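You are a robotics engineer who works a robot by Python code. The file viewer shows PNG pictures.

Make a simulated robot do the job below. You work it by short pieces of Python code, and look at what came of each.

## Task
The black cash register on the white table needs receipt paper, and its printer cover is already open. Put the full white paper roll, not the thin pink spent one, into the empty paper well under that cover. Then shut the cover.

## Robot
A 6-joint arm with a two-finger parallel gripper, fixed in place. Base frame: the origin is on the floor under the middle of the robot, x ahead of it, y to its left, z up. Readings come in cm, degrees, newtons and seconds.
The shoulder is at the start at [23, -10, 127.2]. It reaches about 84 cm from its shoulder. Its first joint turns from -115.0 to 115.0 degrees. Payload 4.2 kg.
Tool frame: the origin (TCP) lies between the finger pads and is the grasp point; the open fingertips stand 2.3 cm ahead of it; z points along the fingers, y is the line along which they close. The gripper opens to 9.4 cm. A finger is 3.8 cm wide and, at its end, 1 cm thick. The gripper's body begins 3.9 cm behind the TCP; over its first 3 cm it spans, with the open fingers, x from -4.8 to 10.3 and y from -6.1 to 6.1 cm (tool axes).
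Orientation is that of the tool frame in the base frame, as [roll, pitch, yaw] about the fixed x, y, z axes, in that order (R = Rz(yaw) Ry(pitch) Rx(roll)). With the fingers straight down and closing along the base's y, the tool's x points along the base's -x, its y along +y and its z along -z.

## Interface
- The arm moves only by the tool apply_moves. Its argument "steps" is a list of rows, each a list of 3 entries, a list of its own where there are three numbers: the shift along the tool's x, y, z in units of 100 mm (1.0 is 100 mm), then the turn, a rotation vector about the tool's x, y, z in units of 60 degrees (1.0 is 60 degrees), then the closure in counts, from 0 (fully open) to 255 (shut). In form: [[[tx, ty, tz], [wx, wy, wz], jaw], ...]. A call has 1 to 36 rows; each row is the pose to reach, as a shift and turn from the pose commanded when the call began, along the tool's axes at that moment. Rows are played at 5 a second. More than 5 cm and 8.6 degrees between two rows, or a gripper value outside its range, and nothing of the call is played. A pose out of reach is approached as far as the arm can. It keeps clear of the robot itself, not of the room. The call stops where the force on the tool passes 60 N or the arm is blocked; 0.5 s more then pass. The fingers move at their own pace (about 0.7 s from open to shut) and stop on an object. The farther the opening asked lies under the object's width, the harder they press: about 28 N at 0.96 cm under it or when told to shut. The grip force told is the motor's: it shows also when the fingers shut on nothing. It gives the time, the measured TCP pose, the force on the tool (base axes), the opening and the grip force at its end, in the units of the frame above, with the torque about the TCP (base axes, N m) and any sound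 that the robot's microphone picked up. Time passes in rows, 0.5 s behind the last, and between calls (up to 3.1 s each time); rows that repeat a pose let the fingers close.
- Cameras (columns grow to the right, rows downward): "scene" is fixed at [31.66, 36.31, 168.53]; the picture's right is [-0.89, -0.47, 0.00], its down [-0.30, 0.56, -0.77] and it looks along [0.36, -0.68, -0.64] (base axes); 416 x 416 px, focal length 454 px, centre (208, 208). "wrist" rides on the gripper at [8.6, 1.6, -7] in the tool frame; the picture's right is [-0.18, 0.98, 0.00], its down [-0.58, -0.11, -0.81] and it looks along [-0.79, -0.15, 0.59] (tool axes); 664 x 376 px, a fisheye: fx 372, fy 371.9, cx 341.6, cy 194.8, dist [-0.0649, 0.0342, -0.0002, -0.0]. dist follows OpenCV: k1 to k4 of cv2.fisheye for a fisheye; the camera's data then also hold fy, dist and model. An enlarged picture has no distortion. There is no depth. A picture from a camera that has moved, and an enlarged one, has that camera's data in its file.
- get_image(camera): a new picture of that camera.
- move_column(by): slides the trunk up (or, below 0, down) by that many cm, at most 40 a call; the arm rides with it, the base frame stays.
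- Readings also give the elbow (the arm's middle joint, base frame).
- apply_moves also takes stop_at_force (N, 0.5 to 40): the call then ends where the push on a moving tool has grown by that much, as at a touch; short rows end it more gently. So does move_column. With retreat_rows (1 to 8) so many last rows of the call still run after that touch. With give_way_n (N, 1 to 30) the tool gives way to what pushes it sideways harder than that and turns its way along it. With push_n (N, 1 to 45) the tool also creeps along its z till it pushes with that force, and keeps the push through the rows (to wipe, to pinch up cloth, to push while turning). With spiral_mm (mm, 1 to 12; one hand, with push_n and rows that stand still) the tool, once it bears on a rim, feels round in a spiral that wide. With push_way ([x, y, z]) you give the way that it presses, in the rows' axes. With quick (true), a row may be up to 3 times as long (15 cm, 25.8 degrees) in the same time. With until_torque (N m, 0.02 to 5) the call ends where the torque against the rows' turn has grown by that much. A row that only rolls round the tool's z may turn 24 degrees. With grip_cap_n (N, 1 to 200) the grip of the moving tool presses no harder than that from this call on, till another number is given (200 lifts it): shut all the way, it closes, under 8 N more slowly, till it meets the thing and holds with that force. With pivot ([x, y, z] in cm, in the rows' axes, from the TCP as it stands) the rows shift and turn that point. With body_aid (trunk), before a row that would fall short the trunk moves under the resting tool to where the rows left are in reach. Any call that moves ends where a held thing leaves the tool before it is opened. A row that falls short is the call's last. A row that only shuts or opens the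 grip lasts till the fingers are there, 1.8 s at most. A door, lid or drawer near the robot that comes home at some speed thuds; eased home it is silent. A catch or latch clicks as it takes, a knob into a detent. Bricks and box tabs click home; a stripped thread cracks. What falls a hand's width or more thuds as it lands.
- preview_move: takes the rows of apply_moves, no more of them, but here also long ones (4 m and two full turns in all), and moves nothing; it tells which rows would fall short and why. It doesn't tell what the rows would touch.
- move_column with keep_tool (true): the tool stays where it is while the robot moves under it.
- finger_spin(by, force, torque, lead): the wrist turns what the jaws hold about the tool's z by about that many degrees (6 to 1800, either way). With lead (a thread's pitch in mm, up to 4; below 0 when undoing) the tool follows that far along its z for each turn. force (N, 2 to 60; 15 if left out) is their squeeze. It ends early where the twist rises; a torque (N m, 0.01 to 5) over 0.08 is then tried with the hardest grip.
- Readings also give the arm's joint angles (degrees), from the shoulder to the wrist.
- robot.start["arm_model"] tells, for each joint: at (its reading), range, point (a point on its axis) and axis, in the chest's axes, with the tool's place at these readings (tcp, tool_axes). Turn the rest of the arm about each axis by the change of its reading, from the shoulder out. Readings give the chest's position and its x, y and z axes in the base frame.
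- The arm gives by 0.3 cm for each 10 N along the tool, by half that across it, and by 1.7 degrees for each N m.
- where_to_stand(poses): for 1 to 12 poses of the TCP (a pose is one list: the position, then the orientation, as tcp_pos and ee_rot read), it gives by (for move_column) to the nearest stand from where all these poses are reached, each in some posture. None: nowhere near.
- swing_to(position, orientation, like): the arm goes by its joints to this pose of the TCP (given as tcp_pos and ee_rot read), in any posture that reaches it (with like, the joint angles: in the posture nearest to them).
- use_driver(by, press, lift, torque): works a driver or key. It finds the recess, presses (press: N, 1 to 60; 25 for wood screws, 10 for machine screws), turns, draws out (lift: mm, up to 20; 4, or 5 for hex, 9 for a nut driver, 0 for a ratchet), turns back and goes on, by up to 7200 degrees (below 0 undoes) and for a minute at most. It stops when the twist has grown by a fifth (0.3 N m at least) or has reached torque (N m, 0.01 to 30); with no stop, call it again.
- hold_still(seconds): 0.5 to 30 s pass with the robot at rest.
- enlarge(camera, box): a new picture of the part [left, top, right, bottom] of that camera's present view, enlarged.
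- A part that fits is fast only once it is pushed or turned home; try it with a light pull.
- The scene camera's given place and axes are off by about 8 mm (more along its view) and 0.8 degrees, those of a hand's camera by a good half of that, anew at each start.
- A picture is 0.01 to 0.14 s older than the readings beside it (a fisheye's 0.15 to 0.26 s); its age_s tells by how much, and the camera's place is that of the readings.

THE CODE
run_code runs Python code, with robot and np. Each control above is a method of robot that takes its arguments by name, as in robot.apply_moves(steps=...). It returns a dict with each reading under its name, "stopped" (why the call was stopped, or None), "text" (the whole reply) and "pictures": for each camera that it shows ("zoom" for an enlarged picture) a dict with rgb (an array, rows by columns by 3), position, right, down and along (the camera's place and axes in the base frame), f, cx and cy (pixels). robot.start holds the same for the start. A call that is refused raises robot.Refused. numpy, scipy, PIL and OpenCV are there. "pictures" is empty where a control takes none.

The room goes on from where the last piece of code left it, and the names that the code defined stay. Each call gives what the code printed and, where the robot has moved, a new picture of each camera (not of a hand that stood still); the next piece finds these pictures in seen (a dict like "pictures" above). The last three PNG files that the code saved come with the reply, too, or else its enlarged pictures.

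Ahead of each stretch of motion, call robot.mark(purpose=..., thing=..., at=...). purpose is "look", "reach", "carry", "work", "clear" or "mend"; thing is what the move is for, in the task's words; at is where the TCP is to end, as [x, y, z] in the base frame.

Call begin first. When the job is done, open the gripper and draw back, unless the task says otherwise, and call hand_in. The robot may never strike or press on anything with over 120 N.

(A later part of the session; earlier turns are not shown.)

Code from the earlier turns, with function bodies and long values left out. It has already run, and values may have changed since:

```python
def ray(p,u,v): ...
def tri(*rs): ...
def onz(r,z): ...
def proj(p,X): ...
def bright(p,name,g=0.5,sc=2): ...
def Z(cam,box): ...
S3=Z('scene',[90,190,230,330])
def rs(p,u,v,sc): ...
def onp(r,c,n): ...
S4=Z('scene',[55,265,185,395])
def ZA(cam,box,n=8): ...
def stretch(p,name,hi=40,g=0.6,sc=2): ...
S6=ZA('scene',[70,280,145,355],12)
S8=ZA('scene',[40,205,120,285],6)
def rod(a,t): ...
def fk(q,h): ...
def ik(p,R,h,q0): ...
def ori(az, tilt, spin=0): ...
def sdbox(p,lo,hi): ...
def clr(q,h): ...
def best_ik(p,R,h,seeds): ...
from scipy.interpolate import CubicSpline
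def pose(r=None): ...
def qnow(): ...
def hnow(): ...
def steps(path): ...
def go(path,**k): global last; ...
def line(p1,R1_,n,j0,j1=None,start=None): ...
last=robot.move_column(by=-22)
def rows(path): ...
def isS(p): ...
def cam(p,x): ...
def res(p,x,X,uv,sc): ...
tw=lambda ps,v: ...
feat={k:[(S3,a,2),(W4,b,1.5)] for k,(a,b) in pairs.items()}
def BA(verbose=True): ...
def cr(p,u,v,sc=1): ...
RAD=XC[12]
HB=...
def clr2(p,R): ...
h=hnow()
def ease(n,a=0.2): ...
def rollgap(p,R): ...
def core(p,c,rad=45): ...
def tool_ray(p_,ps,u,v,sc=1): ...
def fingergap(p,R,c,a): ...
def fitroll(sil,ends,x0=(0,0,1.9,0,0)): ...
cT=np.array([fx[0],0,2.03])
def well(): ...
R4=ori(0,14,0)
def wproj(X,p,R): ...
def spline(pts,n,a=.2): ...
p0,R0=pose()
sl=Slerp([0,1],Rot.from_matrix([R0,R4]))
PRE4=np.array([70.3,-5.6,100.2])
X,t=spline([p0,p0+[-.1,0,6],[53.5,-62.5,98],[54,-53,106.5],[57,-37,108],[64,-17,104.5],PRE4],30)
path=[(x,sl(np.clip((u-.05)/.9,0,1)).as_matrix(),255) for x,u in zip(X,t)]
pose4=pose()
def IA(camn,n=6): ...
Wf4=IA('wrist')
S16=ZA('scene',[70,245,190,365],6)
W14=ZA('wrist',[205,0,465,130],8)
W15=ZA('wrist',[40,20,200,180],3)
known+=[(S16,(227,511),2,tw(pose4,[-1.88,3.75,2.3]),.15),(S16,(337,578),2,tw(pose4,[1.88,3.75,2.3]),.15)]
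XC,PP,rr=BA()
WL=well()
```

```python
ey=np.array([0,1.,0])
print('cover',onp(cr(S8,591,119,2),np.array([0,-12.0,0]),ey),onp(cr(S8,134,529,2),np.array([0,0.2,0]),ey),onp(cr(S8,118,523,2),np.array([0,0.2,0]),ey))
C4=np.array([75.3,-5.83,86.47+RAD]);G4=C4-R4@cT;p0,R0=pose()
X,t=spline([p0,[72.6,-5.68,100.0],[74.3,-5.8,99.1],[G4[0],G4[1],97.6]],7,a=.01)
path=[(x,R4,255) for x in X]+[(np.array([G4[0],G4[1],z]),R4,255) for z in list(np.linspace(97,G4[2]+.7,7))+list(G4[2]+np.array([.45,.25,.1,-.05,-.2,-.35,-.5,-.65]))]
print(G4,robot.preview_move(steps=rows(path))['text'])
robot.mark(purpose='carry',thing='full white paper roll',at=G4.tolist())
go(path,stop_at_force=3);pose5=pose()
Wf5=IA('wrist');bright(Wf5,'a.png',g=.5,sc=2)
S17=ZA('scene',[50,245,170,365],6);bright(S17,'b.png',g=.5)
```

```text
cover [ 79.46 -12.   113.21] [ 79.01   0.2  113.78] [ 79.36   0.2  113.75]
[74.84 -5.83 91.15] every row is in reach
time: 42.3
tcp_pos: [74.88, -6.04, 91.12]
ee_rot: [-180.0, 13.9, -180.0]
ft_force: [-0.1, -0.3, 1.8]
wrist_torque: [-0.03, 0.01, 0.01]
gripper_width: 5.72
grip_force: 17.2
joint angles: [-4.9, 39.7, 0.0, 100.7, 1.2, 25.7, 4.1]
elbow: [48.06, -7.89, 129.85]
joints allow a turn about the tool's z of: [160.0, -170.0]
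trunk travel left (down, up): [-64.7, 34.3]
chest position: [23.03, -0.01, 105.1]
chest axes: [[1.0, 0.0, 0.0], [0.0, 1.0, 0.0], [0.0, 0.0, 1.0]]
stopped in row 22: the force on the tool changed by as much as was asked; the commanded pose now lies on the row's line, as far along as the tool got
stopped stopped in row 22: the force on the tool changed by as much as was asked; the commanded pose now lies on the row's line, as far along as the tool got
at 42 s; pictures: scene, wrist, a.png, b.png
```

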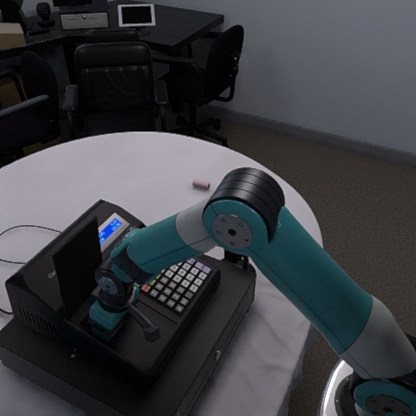

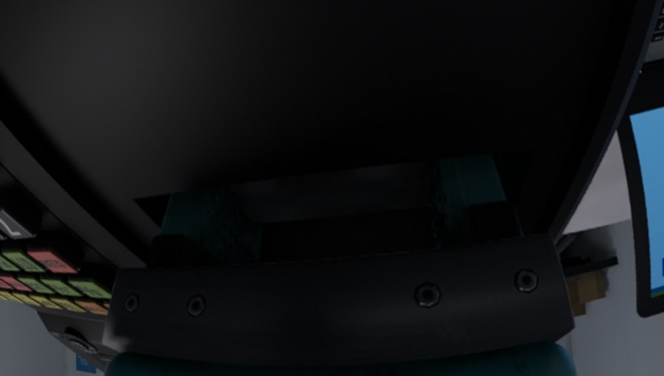

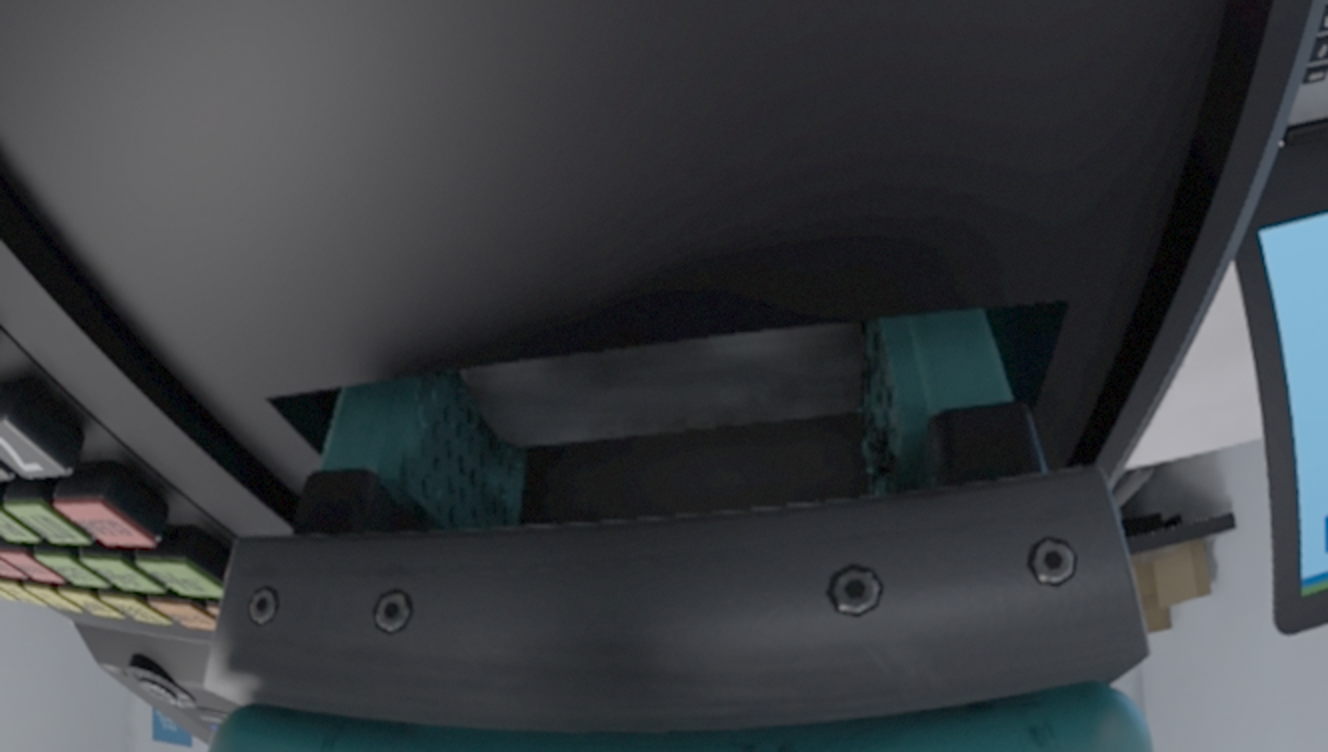

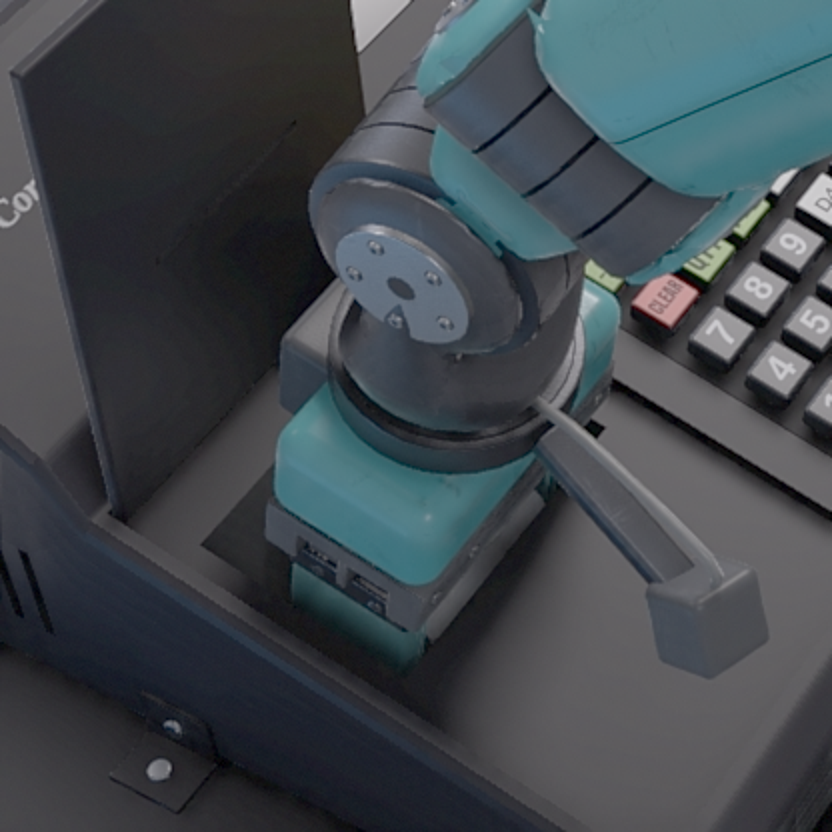

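```python
YC=-5.9
print('hinge',onp(cr(S17,126,527,2),WL[0],np.array([-.242,0,.970])),onp(cr(S4,321,101,2),WL[0],np.array([-.242,0,.970])))
def jaw(g): return int(round(255*(1-g/9.43)))
p0,R0=pose()
R6=ori(0,16,-90);print(R6)
E0=np.array([79.3,YC,113.6]);AB=E0+[0,0,1.3]-R6[:,2]*2.3
path=[(p0,R0,jaw(6.5))]+[(p0+[dx,.03,dz],R0,jaw(6.5)) for dx,dz in[(0,.4),(0,1.3),(-.05,2.6),(-.15,4.1),(-.4,5.7)]]
pts=np.array([path[-1][0],[73.2,YC,101],[71.6,YC,107],[71.8,YC,113],[74.5,YC,117.3],AB])
d=np.r_[0,np.cumsum(np.linalg.norm(np.diff(pts,axis=0),axis=1))];cs=CubicSpline(d,pts,bc_type='natural')
N=18;v=np.minimum(1,(N-np.arange(N)-.5)/5);t=np.cumsum(v)/v.sum()
for u,w in zip(t,ease(N,.25)): path.append((cs(u*d[-1]),ori(0,14+2*w,-90*w),jaw(6.5-3.3*w)))
q=qnow()
for p,R,j in path[1::2]:
    q,e=ik(p,R,h,q);g=9.43*(1-j/255)/2+1.3
    B=np.vstack([HB,[[x,y,z] for x in(-1.9,1.9) for y in(-g,g) for z in(2.3,-2)]])@R.T+p
    dd=np.hypot(np.maximum(0,(79.0+(113.7-np.minimum(B[:,2],113.7))*.085)-B[:,0]),np.maximum(0,B[:,2]-113.7)).min()
    print(p,q.round(0),round(e,2),round(dd,1))
print(steps(path),robot.preview_move(steps=rows(path))['text'])
```

```text
hinge [80.76 -0.18 94.47] [ 80.79 -12.06  94.48]
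[[-0.   -0.96  0.28]
 [-1.    0.    0.  ]
 [-0.   -0.28 -0.96]]
[74.88 -6.01 91.52] [ -5.  39. 101.   1.  26.   4.] 0.0 2.0
[74.83 -6.01 93.72] [ -5.  37. 100.   1.  29.   4.] 0.0 1.9
[74.48 -6.01 96.82] [ -5.  33. 100.   1.  33.   4.] 0.0 1.9
[ 73.51  -5.92 100.  ] [ -5.  29. 101.   2.  37.   1.] 0.0 2.5
[ 72.52  -5.89 103.21] [ -5.  25. 101.   2.  40.  -8.] 0.0 2.9
[ 71.7   -5.9  106.43] [ -6.  21. 100.   2.  44. -21.] 0.0 3.2
[ 71.38  -5.9  109.69] [ -6.  18.  98.   2.  49. -35.] 0.0 3.0
[ 71.82  -5.9  113.09] [ -6.  17.  93.   3.  55. -48.] 0.0 2.9
[ 73.3   -5.9  116.33] [ -6.  19.  85.   3.  61. -62.] 0.0 2.0
[ 75.86  -5.9  117.56] [ -5.  23.  76.   3.  65. -76.] 0.0 2.4
[ 77.94  -5.9  117.28] [ -5.  27.  71.   4.  67. -85.] 0.0 2.1
[ 78.67  -5.9  117.11] [ -5.  28.  69.   4.  67. -88.] 0.0 2.0
(np.float64(1.84), np.float64(6.64)) every row is in reach
at 42 s; pictures: scene, wrist
```

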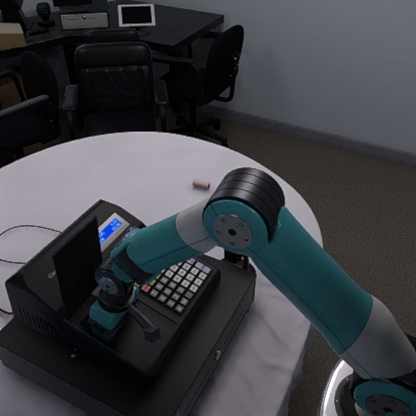

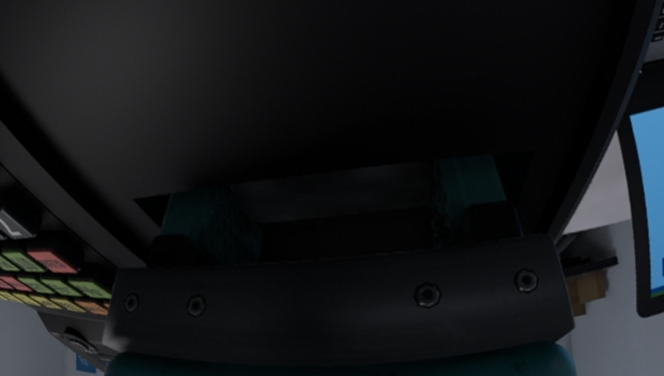

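```python
robot.mark(purpose='clear',thing='full white paper roll',at=path[5][0].tolist())
go(path[:6])
if last['stopped'] is None and last['gripper_width']>6.2:
    robot.mark(purpose='reach',thing='printer cover',at=AB.tolist())
    go(path[6:]);pose6=pose()
Wf6=IA('wrist');bright(Wf6,'a.png',g=.5,sc=2)
S18=ZA('scene',[20,180,180,340],6);bright(S18,'b.png',g=.5,sc=2.4)
```

```text
time: 44.2
tcp_pos: [74.35, -5.79, 96.83]
ee_rot: [-180.0, 13.9, -180.0]
ft_force: [0.0, 0.9, 1.0]
wrist_torque: [0.0, -0.02, 0.02]
gripper_width: 6.51
grip_force: 0.0
joint angles: [-5.2, 33.1, 0.0, 100.3, 1.4, 32.7, 4.1]
elbow: [45.29, -8.08, 132.61]
joints allow a turn about the tool's z of: [160.0, -170.0]
trunk travel left (down, up): [-64.7, 34.3]
chest position: [23.03, -0.0, 105.1]
chest axes: [[1.0, 0.0, 0.0001], [0.0, 1.0, 0.0], [-0.0001, 0.0, 1.0]]
stopped None
time: 48.1
tcp_pos: [78.57, -5.98, 117.06]
ee_rot: [-163.8, 0.1, -90.3]
ft_force: [0.1, -0.1, -0.4]
wrist_torque: [0.0, 0.01, -0.03]
gripper_width: 3.32
grip_force: 0.1
joint angles: [-5.0, 27.9, 0.0, 69.5, 3.4, 66.4, -87.9]
elbow: [42.55, -8.3, 134.7]
joints allow a turn about the tool's z of: [260.0, -80.0]
trunk travel left (down, up): [-64.7, 34.3]
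chest position: [23.04, -0.01, 105.1]
chest axes: [[1.0, 0.0, -0.0001], [0.0, 1.0, 0.0001], [0.0001, -0.0001, 1.0]]
stopped None
at 48 s; pictures: scene, wrist, a.png, b.png
```

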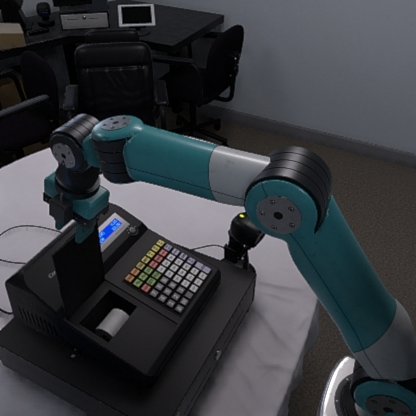

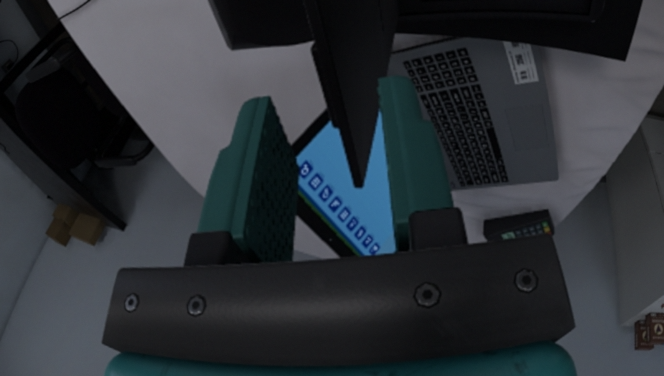

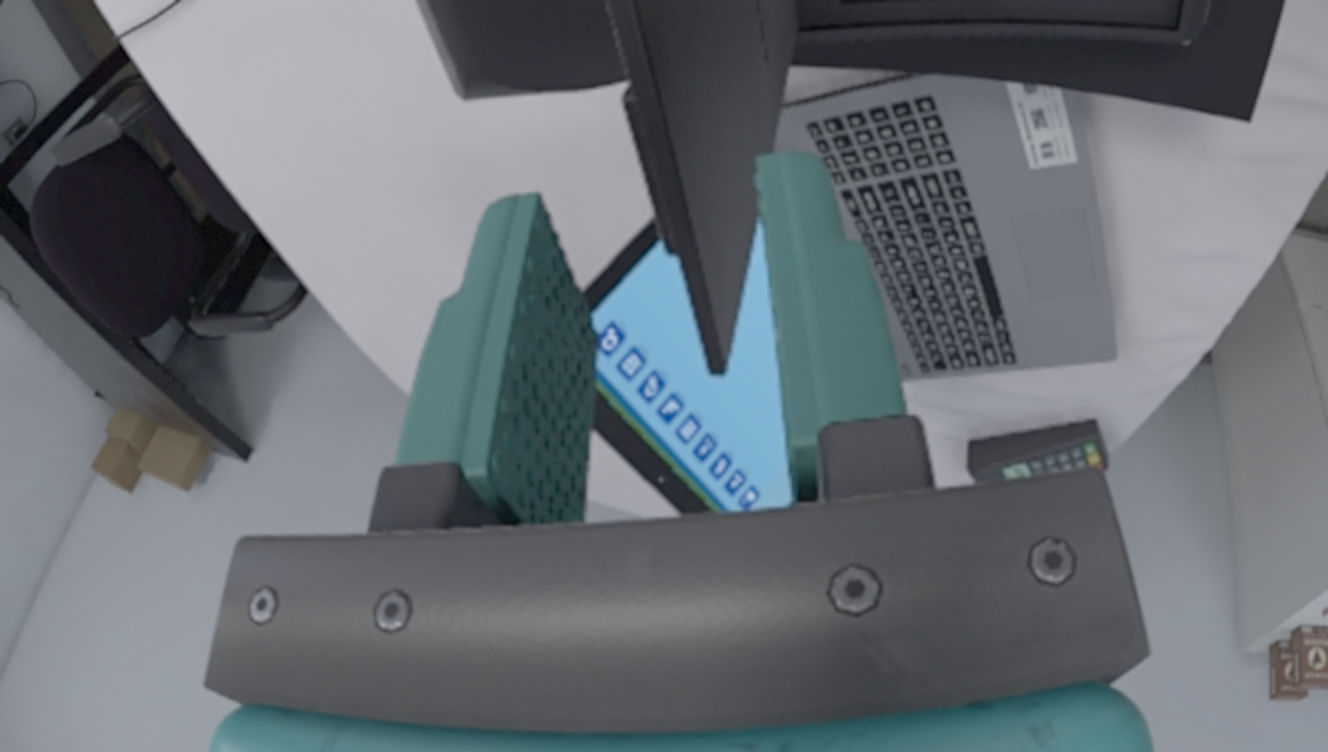

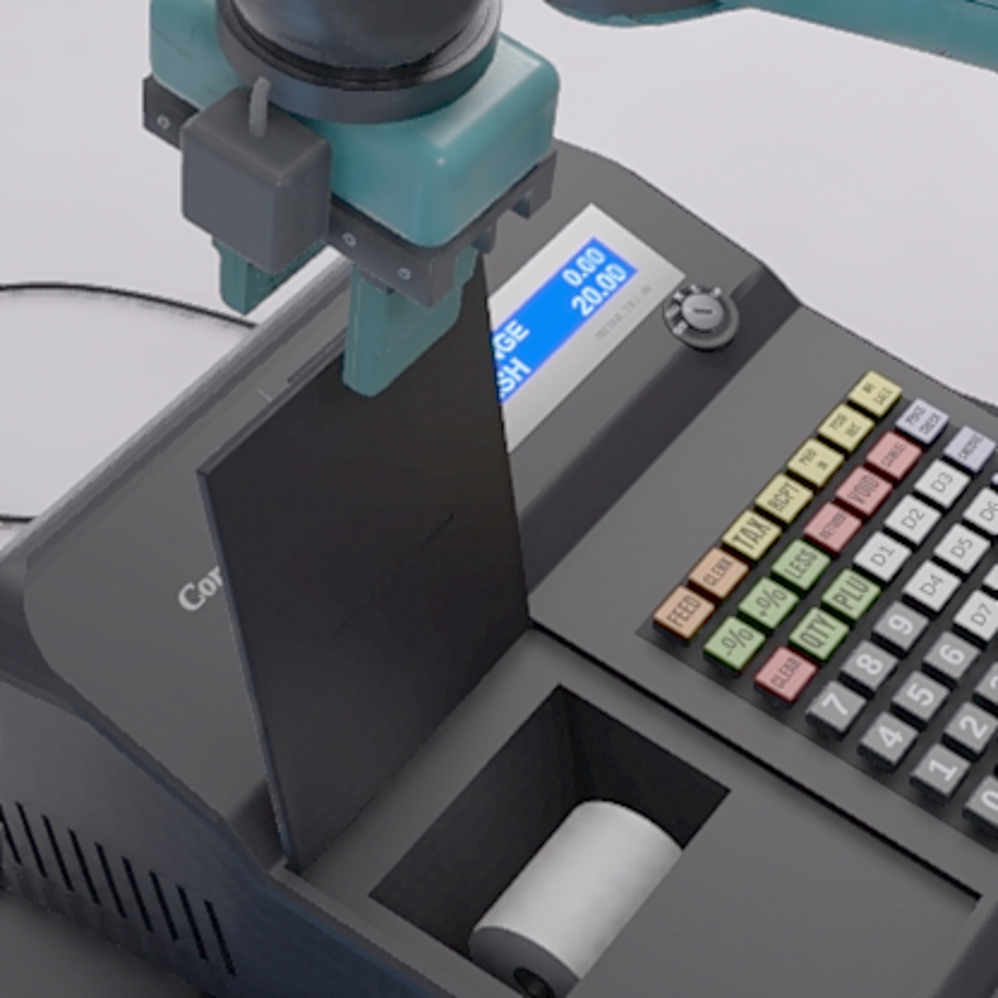

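```python
Ec,e=tri(cr(Wf6,717,374,2),cr(S8,126,526,2));print(Ec,e)
print('tab',tri(cr(Wf6,668,252,2),cr(S8,272,371,2)),tri(cr(Wf6,625,98,2),cr(S8,421,239,2)))
H=np.array([80.95,YC,94.95])
L=np.hypot(Ec[0]-H[0],Ec[2]-H[2]);th0=np.degrees(np.arctan2(H[0]-Ec[0],Ec[2]-H[2]));print(L,th0, np.hypot(*(PP['recessFR'][0]-H)[[0,2]]))
def cov(th,ph,ru,g,lift=0.2):
    a=np.radians(th);f=np.radians(ph)
    U=H+ru*np.array([-np.sin(a),0,np.cos(a)])+lift*np.array([np.cos(a),0,np.sin(a)])
    return (U-2.3*np.array([np.sin(f),0,-np.cos(f)])-g/2*np.array([np.cos(f),0,np.sin(f)]),ori(0,ph,-90),jaw(g))
p0,R0=pose();RU=L-2.8
st=cov(th0,16,RU,3.2,1.1)
path=line(st[0],st[1],6,jaw(3.2))
for t in ease(20,.2):
    th=th0+(58-th0)*t;path.append(cov(th,16+22*t,RU,3.2-1.0*min(1,t*3),.2+.9*max(0,1-t*6)))
q=qnow()
for p,R,j in path[1::3]:
    q,e=ik(p,R,h,q);print(p,q.round(0),round(e,2))
print(steps(path),robot.preview_move(steps=rows(path))['text'])
```

```text
[ 79.75  -0.29 113.  ] [0.08, 0.08]
tab (array([ 80.19,  -4.32, 112.95]), [0.09, 0.09]) (array([ 80.15,  -8.16, 112.98]), [0.07, 0.07])
18.089200084400748 3.8008053685882923 18.548676929213233
[ 78.66  -5.96 115.59] [ -5.  28.  72.   3.  64. -88.] 0.0
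[ 78.84  -5.91 112.48] [ -5.  29.  76.   3.  59. -88.] 0.0
[ 78.26  -5.9  112.02] [ -5.  28.  79.   3.  57. -87.] 0.0
[ 75.43  -5.9  111.54] [ -5.  22.  90.   3.  48. -87.] 0.0
[ 72.94  -5.9  110.63] [ -6.  17. 100.   3.  39. -87.] 0.0
[ 70.44  -5.9  109.2 ] [ -7.  12. 110.   4.  29. -86.] 0.0
[ 68.22  -5.9  107.35] [ -7.  10. 119.   4.  19. -85.] 0.0
[ 66.42  -5.9  105.25] [ -8.   9. 127.   5.   8. -84.] 0.0
[ 65.81  -5.9  104.36] [ -8.   9. 130.   5.   4. -84.] 0.0
(np.float64(1.09), np.float64(1.38)) every row is in reach
at 48 s; pictures: scene, wrist
```

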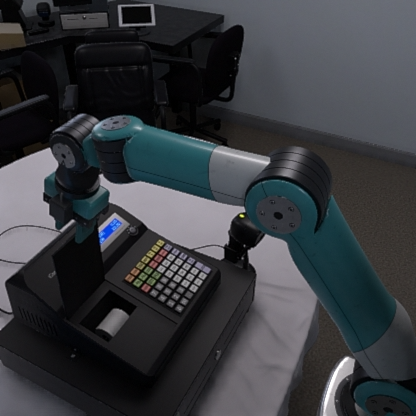

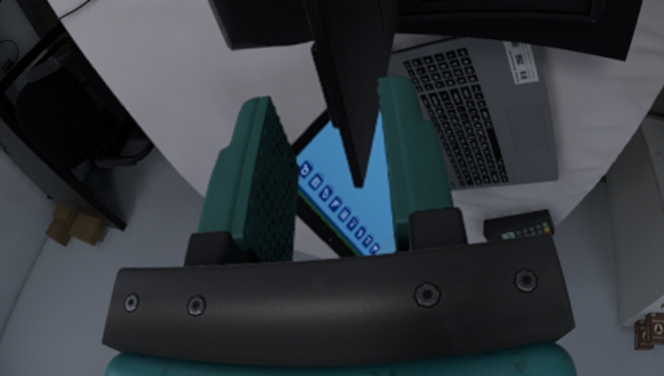

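```python
YC=-6.0;H[1]=YC
st=cov(th0,16,RU,3.2,1.5)
path=line(st[0],st[1],6,jaw(3.2))
for t in ease(20,.2):
    th=th0+(58-th0)*t;path.append(cov(th,16+22*t,RU,3.2-.8*min(1,t*3),.2+1.3*max(0,1-t*6)))
robot.mark(purpose='work',thing='printer cover',at=path[-1][0].tolist())
go(path,stop_at_force=12);pose7=pose()
Wf7=IA('wrist');bright(Wf7,'a.png',g=.5,sc=2)
S19=ZA('scene',[40,200,200,360],6);bright(S19,'b.png',g=.5,sc=2.4)
```

```text
time: 57.4
tcp_pos: [65.75, -5.96, 104.18]
ee_rot: [-142.0, -0.1, -89.8]
ft_force: [-0.8, -1.0, -0.1]
wrist_torque: [0.01, 0.02, -0.01]
gripper_width: 2.4
grip_force: 0.2
joint angles: [-8.4, 9.0, 0.0, 129.9, 5.2, 3.3, -83.9]
elbow: [32.16, -8.81, 139.15]
joints allow a turn about the tool's z of: [250.0, -80.0]
trunk travel left (down, up): [-64.7, 34.3]
chest position: [23.04, -0.0, 105.1]
chest axes: [[1.0, 0.0, 0.0], [0.0, 1.0, 0.0], [0.0, 0.0, 1.0]]
stopped None
at 57 s; pictures: scene, wrist, a.png, b.png
```

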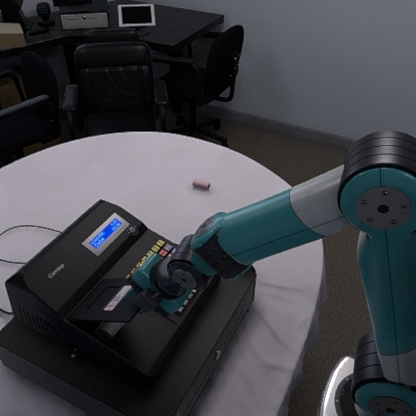

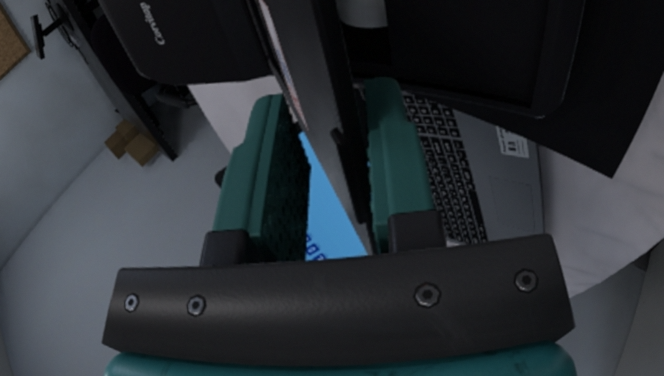

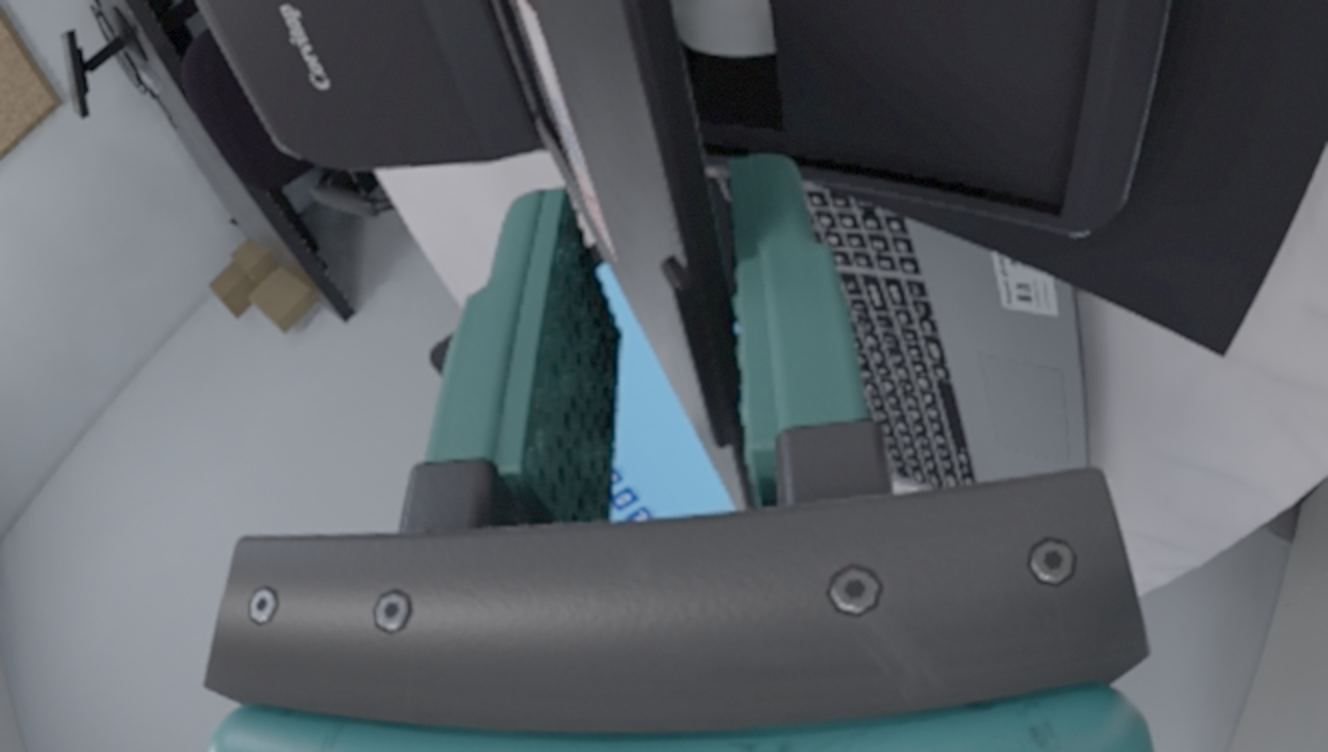

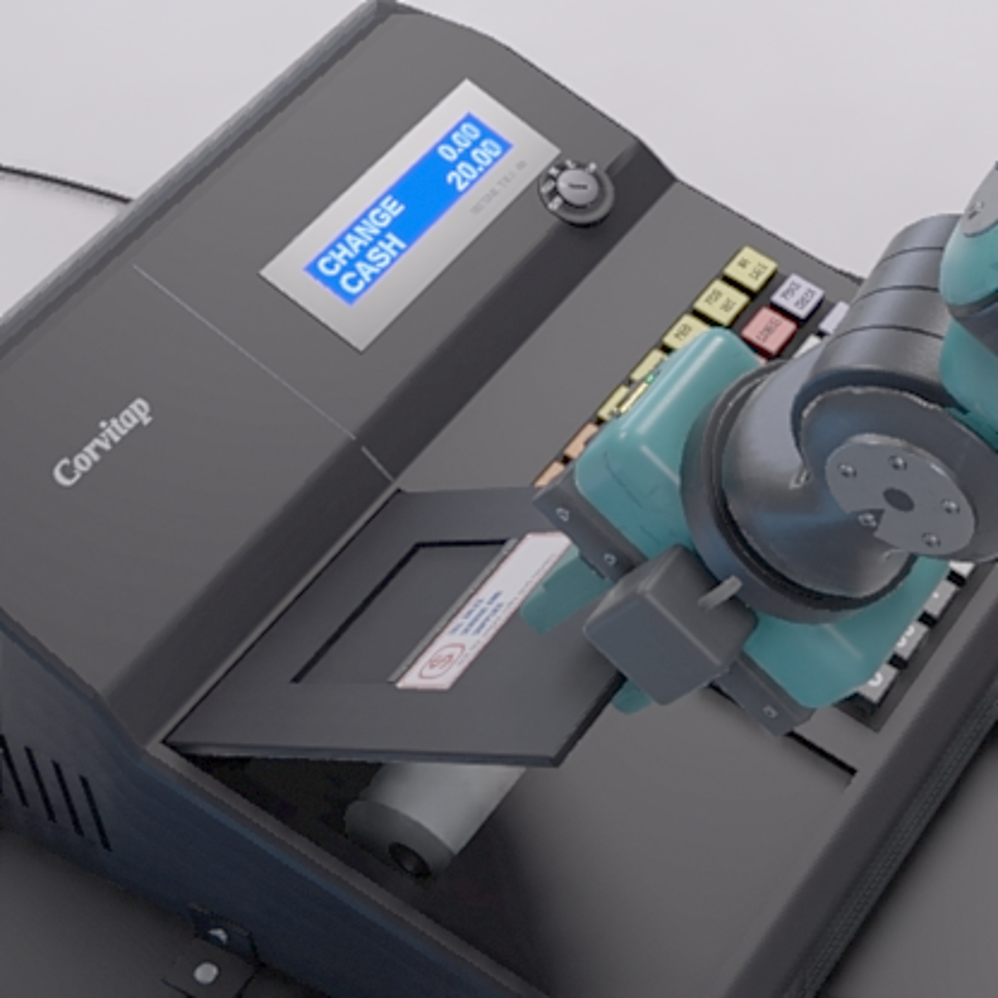

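```python
S20=ZA('scene',[100,285,170,355],6);bright(S20,'b.png',g=.5,sc=2.4)
W16=ZA('wrist',[250,80,440,270],6);bright(W16,'a.png',g=.45,sc=1.6)
for nm,X in [('corner',onp(cr(S19,556,762,2.4),np.array([0,-.29,0]),ey)),('tab near',onp(cr(Wf7,666,260,2),np.array([0,-8.16,0]),ey)),('tab far',onp(cr(Wf7,720,443,2),np.array([0,-4.32,0]),ey))]:
    print(nm,X,'tool',pose7[1].T@(X-pose7[0]),'ang',np.degrees(np.arctan2(H[0]-X[0],X[2]-H[2])),np.hypot(*(X-H)[[0,2]]))
```

```text
corner [ 65.03  -0.29 103.75] tool [-5.67  0.81 -0.1 ] ang 61.06366710061026 18.1930703141283
tab near [ 65.43  -8.16 103.91] tool [2.2  0.43 0.01] ang 59.99679372798082 17.92411172131752
tab far [ 65.07  -4.32 104.11] tool [-1.64  0.57 -0.36] ang 60.018194765010094 18.329653670479175
at 57 s; pictures: b.png, a.png
```

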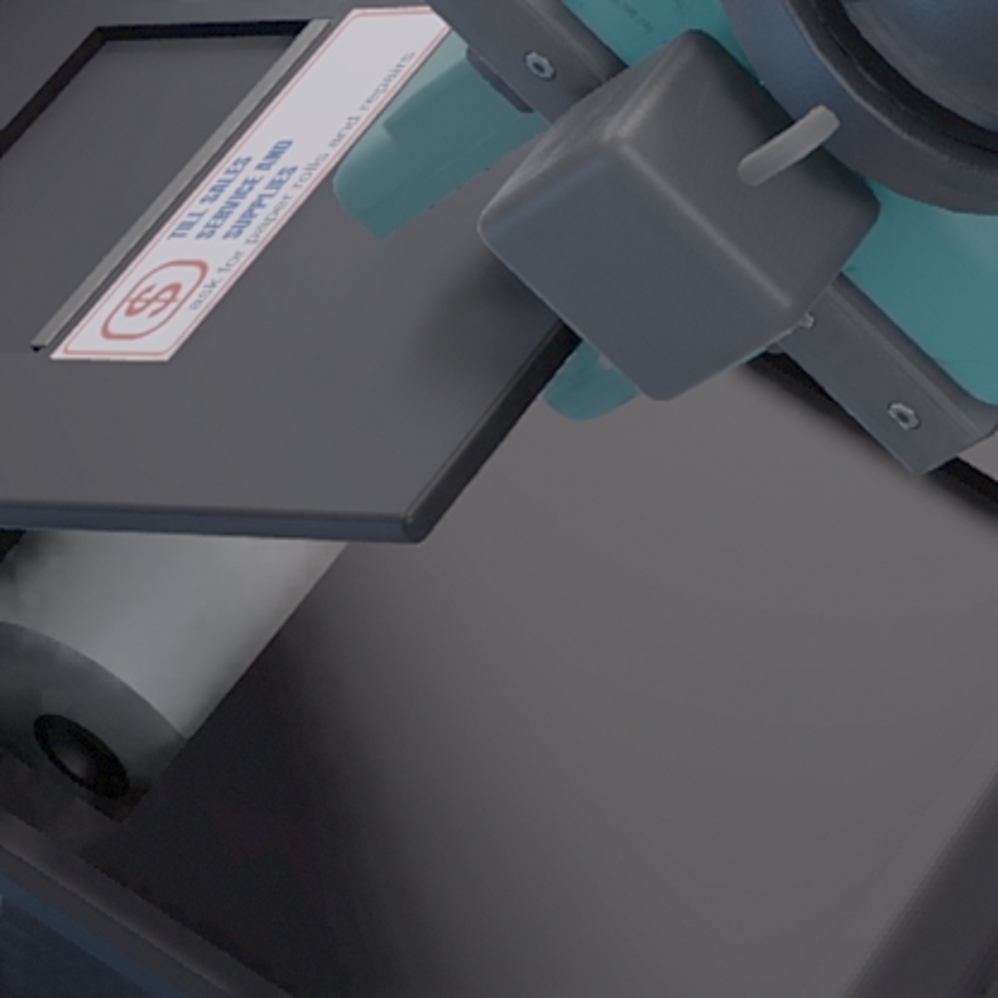

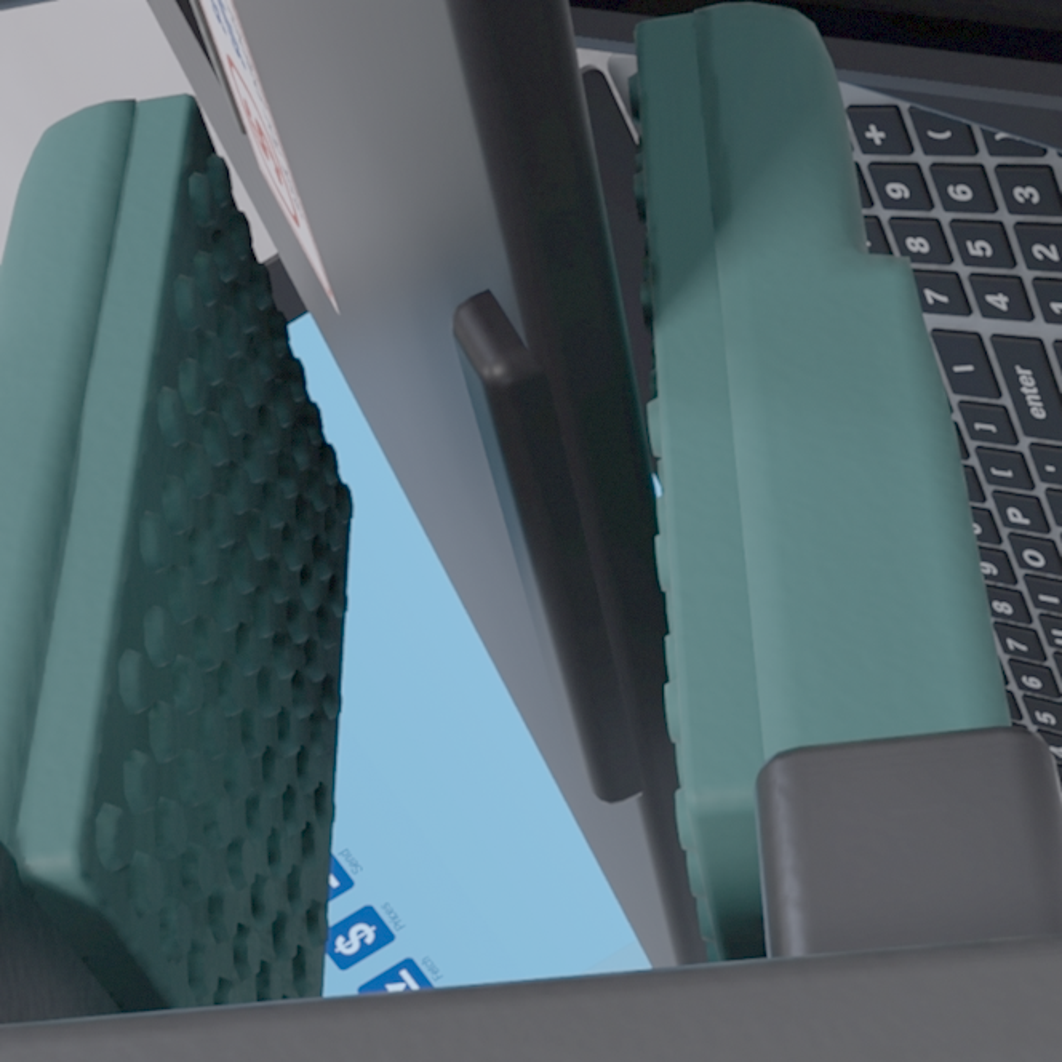

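```python
L=18.15
def low(th,ph,d,g,off=0):
    a=np.radians(th);f=np.radians(ph);z=np.array([np.sin(f),0,-np.cos(f)]);b=np.array([np.cos(f),0,np.sin(f)])
    B=H+L*np.array([-np.sin(a),0,np.cos(a)])-.22*np.array([np.cos(a),0,np.sin(a)])
    return (B+(d-2.3)*z+(g/2+off)*b,ori(0,ph,-90),jaw(g))
p0,R0=pose();e0=p0-low(61.4,38,2.35,2.4)[0];print(e0)
path=[]
for t in ease(18,.25):
    p,R,j=low(61.4+(95-61.4)*t,38+7*t,2.35-1.2*t,2.4+.45*min(1,2*t));path.append((p+e0*(1-t),R,j))
nd=np.array([-.242,0,.970]);D0=PP['recessFR'][0]
p,R,j=path[-1];print('tip over deck',(p+R@[0,2.85/2+1,2.3]-D0)@nd,ik(p,R,h,qnow()))
pv=robot.preview_move(steps=rows(path+[low(100.5,45,0,2.85)]));print(steps(path),pv['text'])
if 'every row' in pv['text']:
    robot.mark(purpose='work',thing='printer cover',at=path[-1][0].tolist())
    go(path,stop_at_force=10);pose8=pose()
    Wf8=IA('wrist');bright(Wf8,'a.png',g=.45,sc=2)
    W17=ZA('wrist',[250,50,470,270],6);bright(W17,'c.png',g=.45,sc=1.6)
    S21=ZA('scene',[90,280,210,400],6);bright(S21,'b.png',g=.5,sc=2.4)
```

```text
[-0.14  0.04  0.04]
tip over deck 1.0975821874354375 (array([-10.39,  21.32, 143.47,   8.39, -29.06, -78.52]), np.float64(7.556709923308111e-11))
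(np.float64(0.73), np.float64(0.52)) every row is in reach
time: 62.3
tcp_pos: [63.16, -6.05, 95.08]
ee_rot: [-135.0, 0.2, -89.8]
ft_force: [-1.5, 2.1, -0.6]
wrist_torque: [0.01, -0.02, 0.01]
gripper_width: 2.77
grip_force: 1.7
joint angles: [-10.1, 21.4, 0.0, 143.3, 7.9, -29.1, -79.0]
elbow: [39.01, -7.15, 136.2]
joints allow a turn about the tool's z of: [250.0, -90.0]
trunk travel left (down, up): [-64.7, 34.3]
chest position: [23.03, 0.01, 105.11]
chest axes: [[1.0, 0.0001, 0.0], [-0.0001, 1.0, 0.0], [0.0, 0.0, 1.0]]
stopped None
at 62 s; pictures: scene, wrist, a.png, c.png, b.png
```

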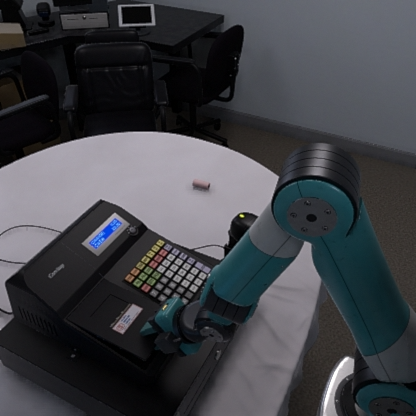

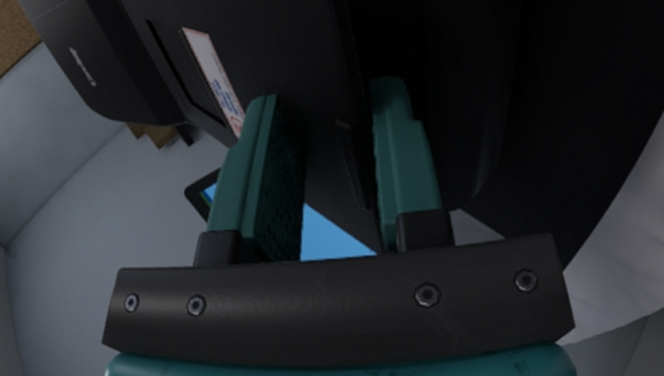

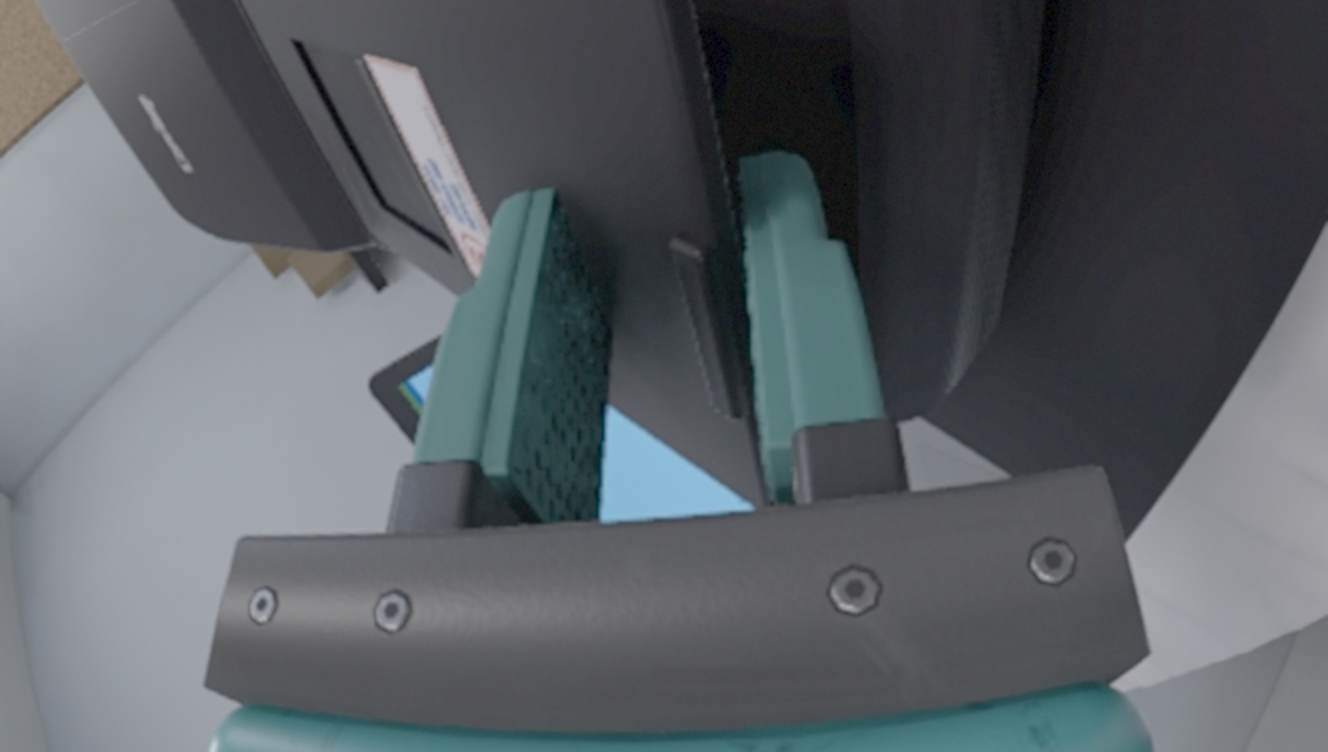

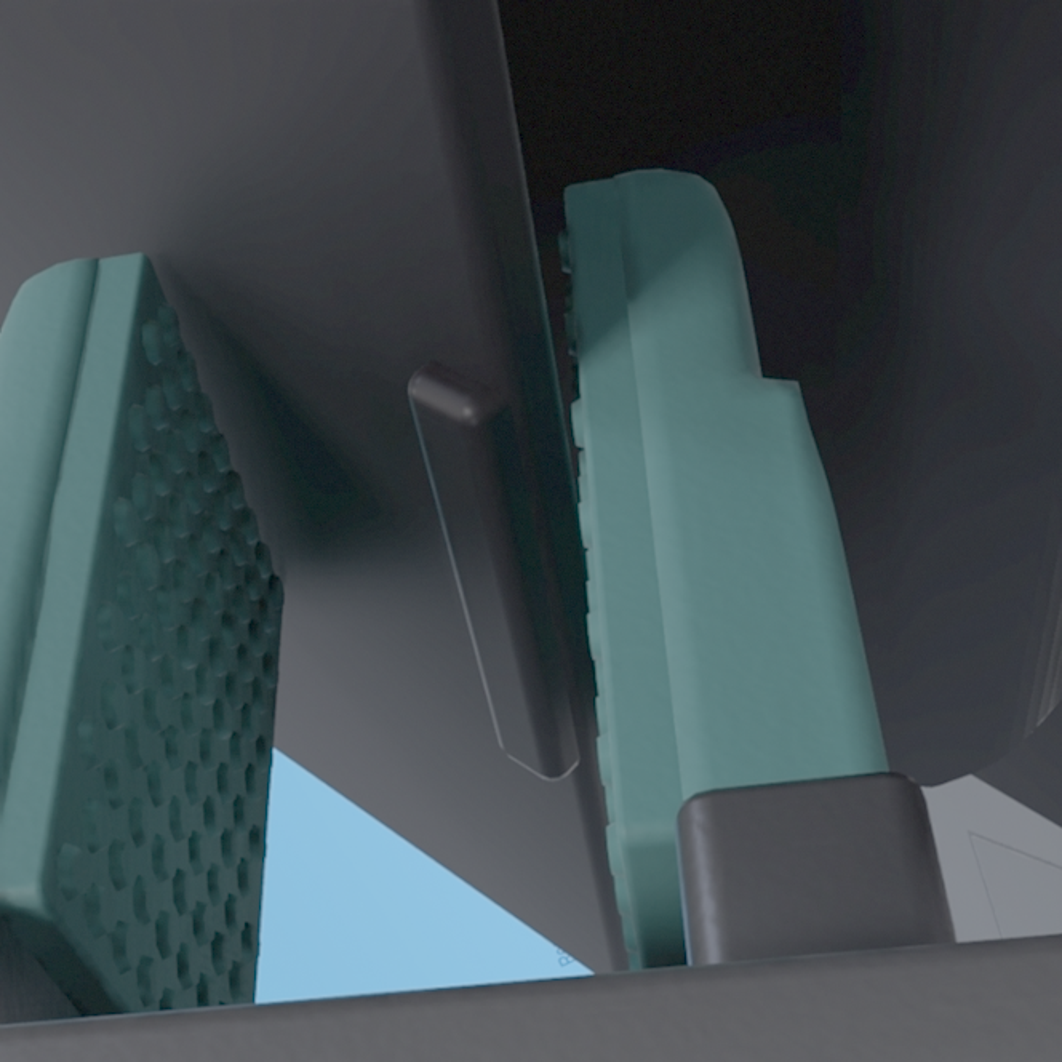

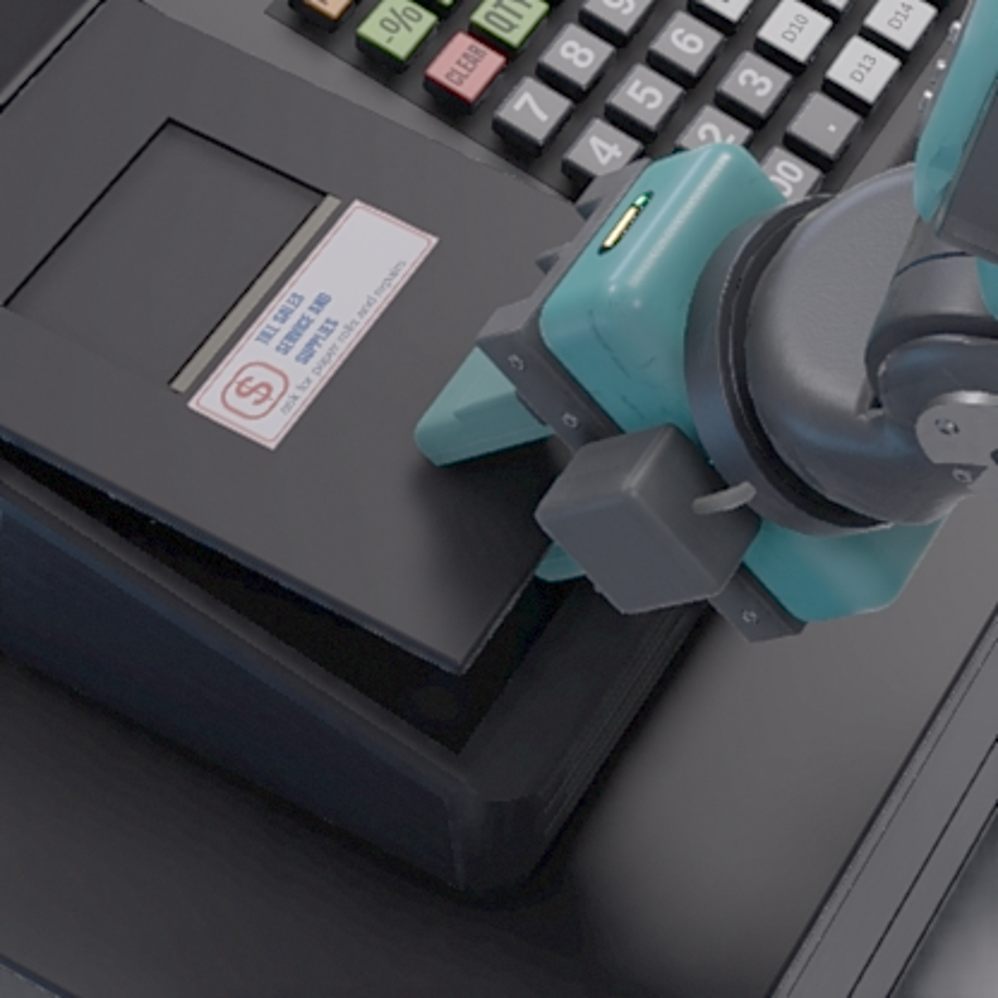

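```python
for uv in[(499,10),(524,170),(552,330)]:
    print(onp(tool_ray(W17,pose8,*uv,1.6),np.array([0,1.385,0]),ey))
def info(nm,X): print(nm,X,'tool',pose8[1].T@(X-pose8[0]),'ang',np.degrees(np.arctan2(H[0]-X[0],X[2]-H[2])).round(1),np.hypot(*(X-H)[[0,2]]).round(2))
info('corner bottom',onp(cr(S21,461,675,2.4),np.array([0,-.2,0]),ey))
info('corner top',onp(cr(S21,458,662,2.4),np.array([0,-.2,0]),ey))
info('recess FL',onp(cr(S21,459,752,2.4),D0,nd))
info('tab near front-top',onp(cr(W17,472,415,1.6),np.array([0,-8.1,0]),ey))
info('tab far front-top',onp(cr(W17,553,778,1.6),np.array([0,-4.3,0]),ey))
info('recess front edge',onp(cr(Wf8,855,80,2),D0,nd))
info('recess FL w7',tri(cr(Wf7,1064,214,2),cr(S21,459,752,2.4))[0])
for nm,v in[('Ti',[0,1.385,2.3]),('To',[0,2.385,2.3]),('U',[0,-1.385,2.3])]:
    X=tw(pose8,v);info(nm,X);print('  over deck',(X-D0)@nd)
```

```text
[3.48 1.39 2.09]
[2.44 1.39 2.01]
[0.93 1.39 2.25]
corner bottom [62.61 -0.2  93.7 ] tool [-5.85  1.36  0.62] ang 93.9 18.38
corner top [62.64 -0.2  94.19] tool [-5.85  1.    0.29] ang 92.4 18.32
recess FL [62.93 -0.11 90.48] tool [-5.92  3.42  3.12] ang 103.9 18.57
tab near front-top [62.69 -8.1  94.19] tool [2.05 0.96 0.28] ang 92.4 18.28
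tab far front-top [62.65 -4.3  94.22] tool [-1.75  0.97  0.25] ang 92.3 18.32
recess front edge [62.82 -8.86 90.45] tool [2.82 3.51 3.02] ang 103.9 18.68
recess FL w7 [62.8  -0.16 90.41] tool [-5.88  3.56  3.08] ang 104.0 18.71
Ti [63.81 -6.04 92.47] tool [-0.    1.38  2.3 ] ang 98.2 17.32
  over deck 1.7211954797824505
To [63.1  -6.04 91.77] tool [0.   2.38 2.3 ] ang 100.1 18.13
  over deck 1.2064269642913155
U [65.77 -6.04 94.43] tool [ 0.   -1.38  2.3 ] ang 92.0 15.19
  over deck 3.147104267692885
at 62 s; pictures: none, as the robot has not moved
```

```python
L=18.35
p0,R0=pose();e0=p0-low(93.15,45,1.67,2.77)[0];print(e0)
path=[]
for t in ease(10,.25):
    p,R,j=low(93.15+(100.6-93.15)*t,45-11*t,1.67*(1-t),2.85);path.append((p+e0,R,j))
pe,Re,je=path[-1];out=np.array([-.97,0,-.242])
path+=[(pe+out*a+nd*b,Re,je) for a,b in[(.07,-.03),(.15,-.03),(.25,0),(.4,.08)]]
print([round(float((p+R@[0,2.85/2+1,2.3]-D0)@nd),2) for p,R,j in path])
robot.mark(purpose='work',thing='printer cover',at=path[-1][0].tolist())
go(path,stop_at_force=6);pose9=pose()
W18=ZA('wrist',[250,30,490,270],6);bright(W18,'c.png',g=.45,sc=1.6)
S22=ZA('scene',[90,280,210,400],6);bright(S22,'b.png',g=.5,sc=2.4)
```

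```text
[-0.01 -0.05 -0.07]
[1.18, 1.11, 1.0, 0.89, 0.79, 0.69, 0.6, 0.51, 0.46, 0.44, 0.41, 0.41, 0.44, 0.52]
time: 65.4
tcp_pos: [62.33, -6.2, 93.91]
ee_rot: [-146.0, -0.3, -90.1]
ft_force: [0.1, 1.1, 0.1]
wrist_torque: [0.0, 0.0, 0.02]
gripper_width: 2.7
grip_force: 0.1
joint angles: [-9.0, 20.9, 0.0, 139.5, 5.5, -13.9, -81.3]
elbow: [38.76, -7.53, 136.58]
joints allow a turn about the tool's z of: [250.0, -90.0]
trunk travel left (down, up): [-64.7, 34.3]
chest position: [23.03, -0.01, 105.11]
chest axes: [[1.0, 0.0, 0.0], [0.0, 1.0, 0.0001], [0.0, -0.0001, 1.0]]
heard: click
stopped None
at 65 s; pictures: scene, wrist, c.png, b.png
```

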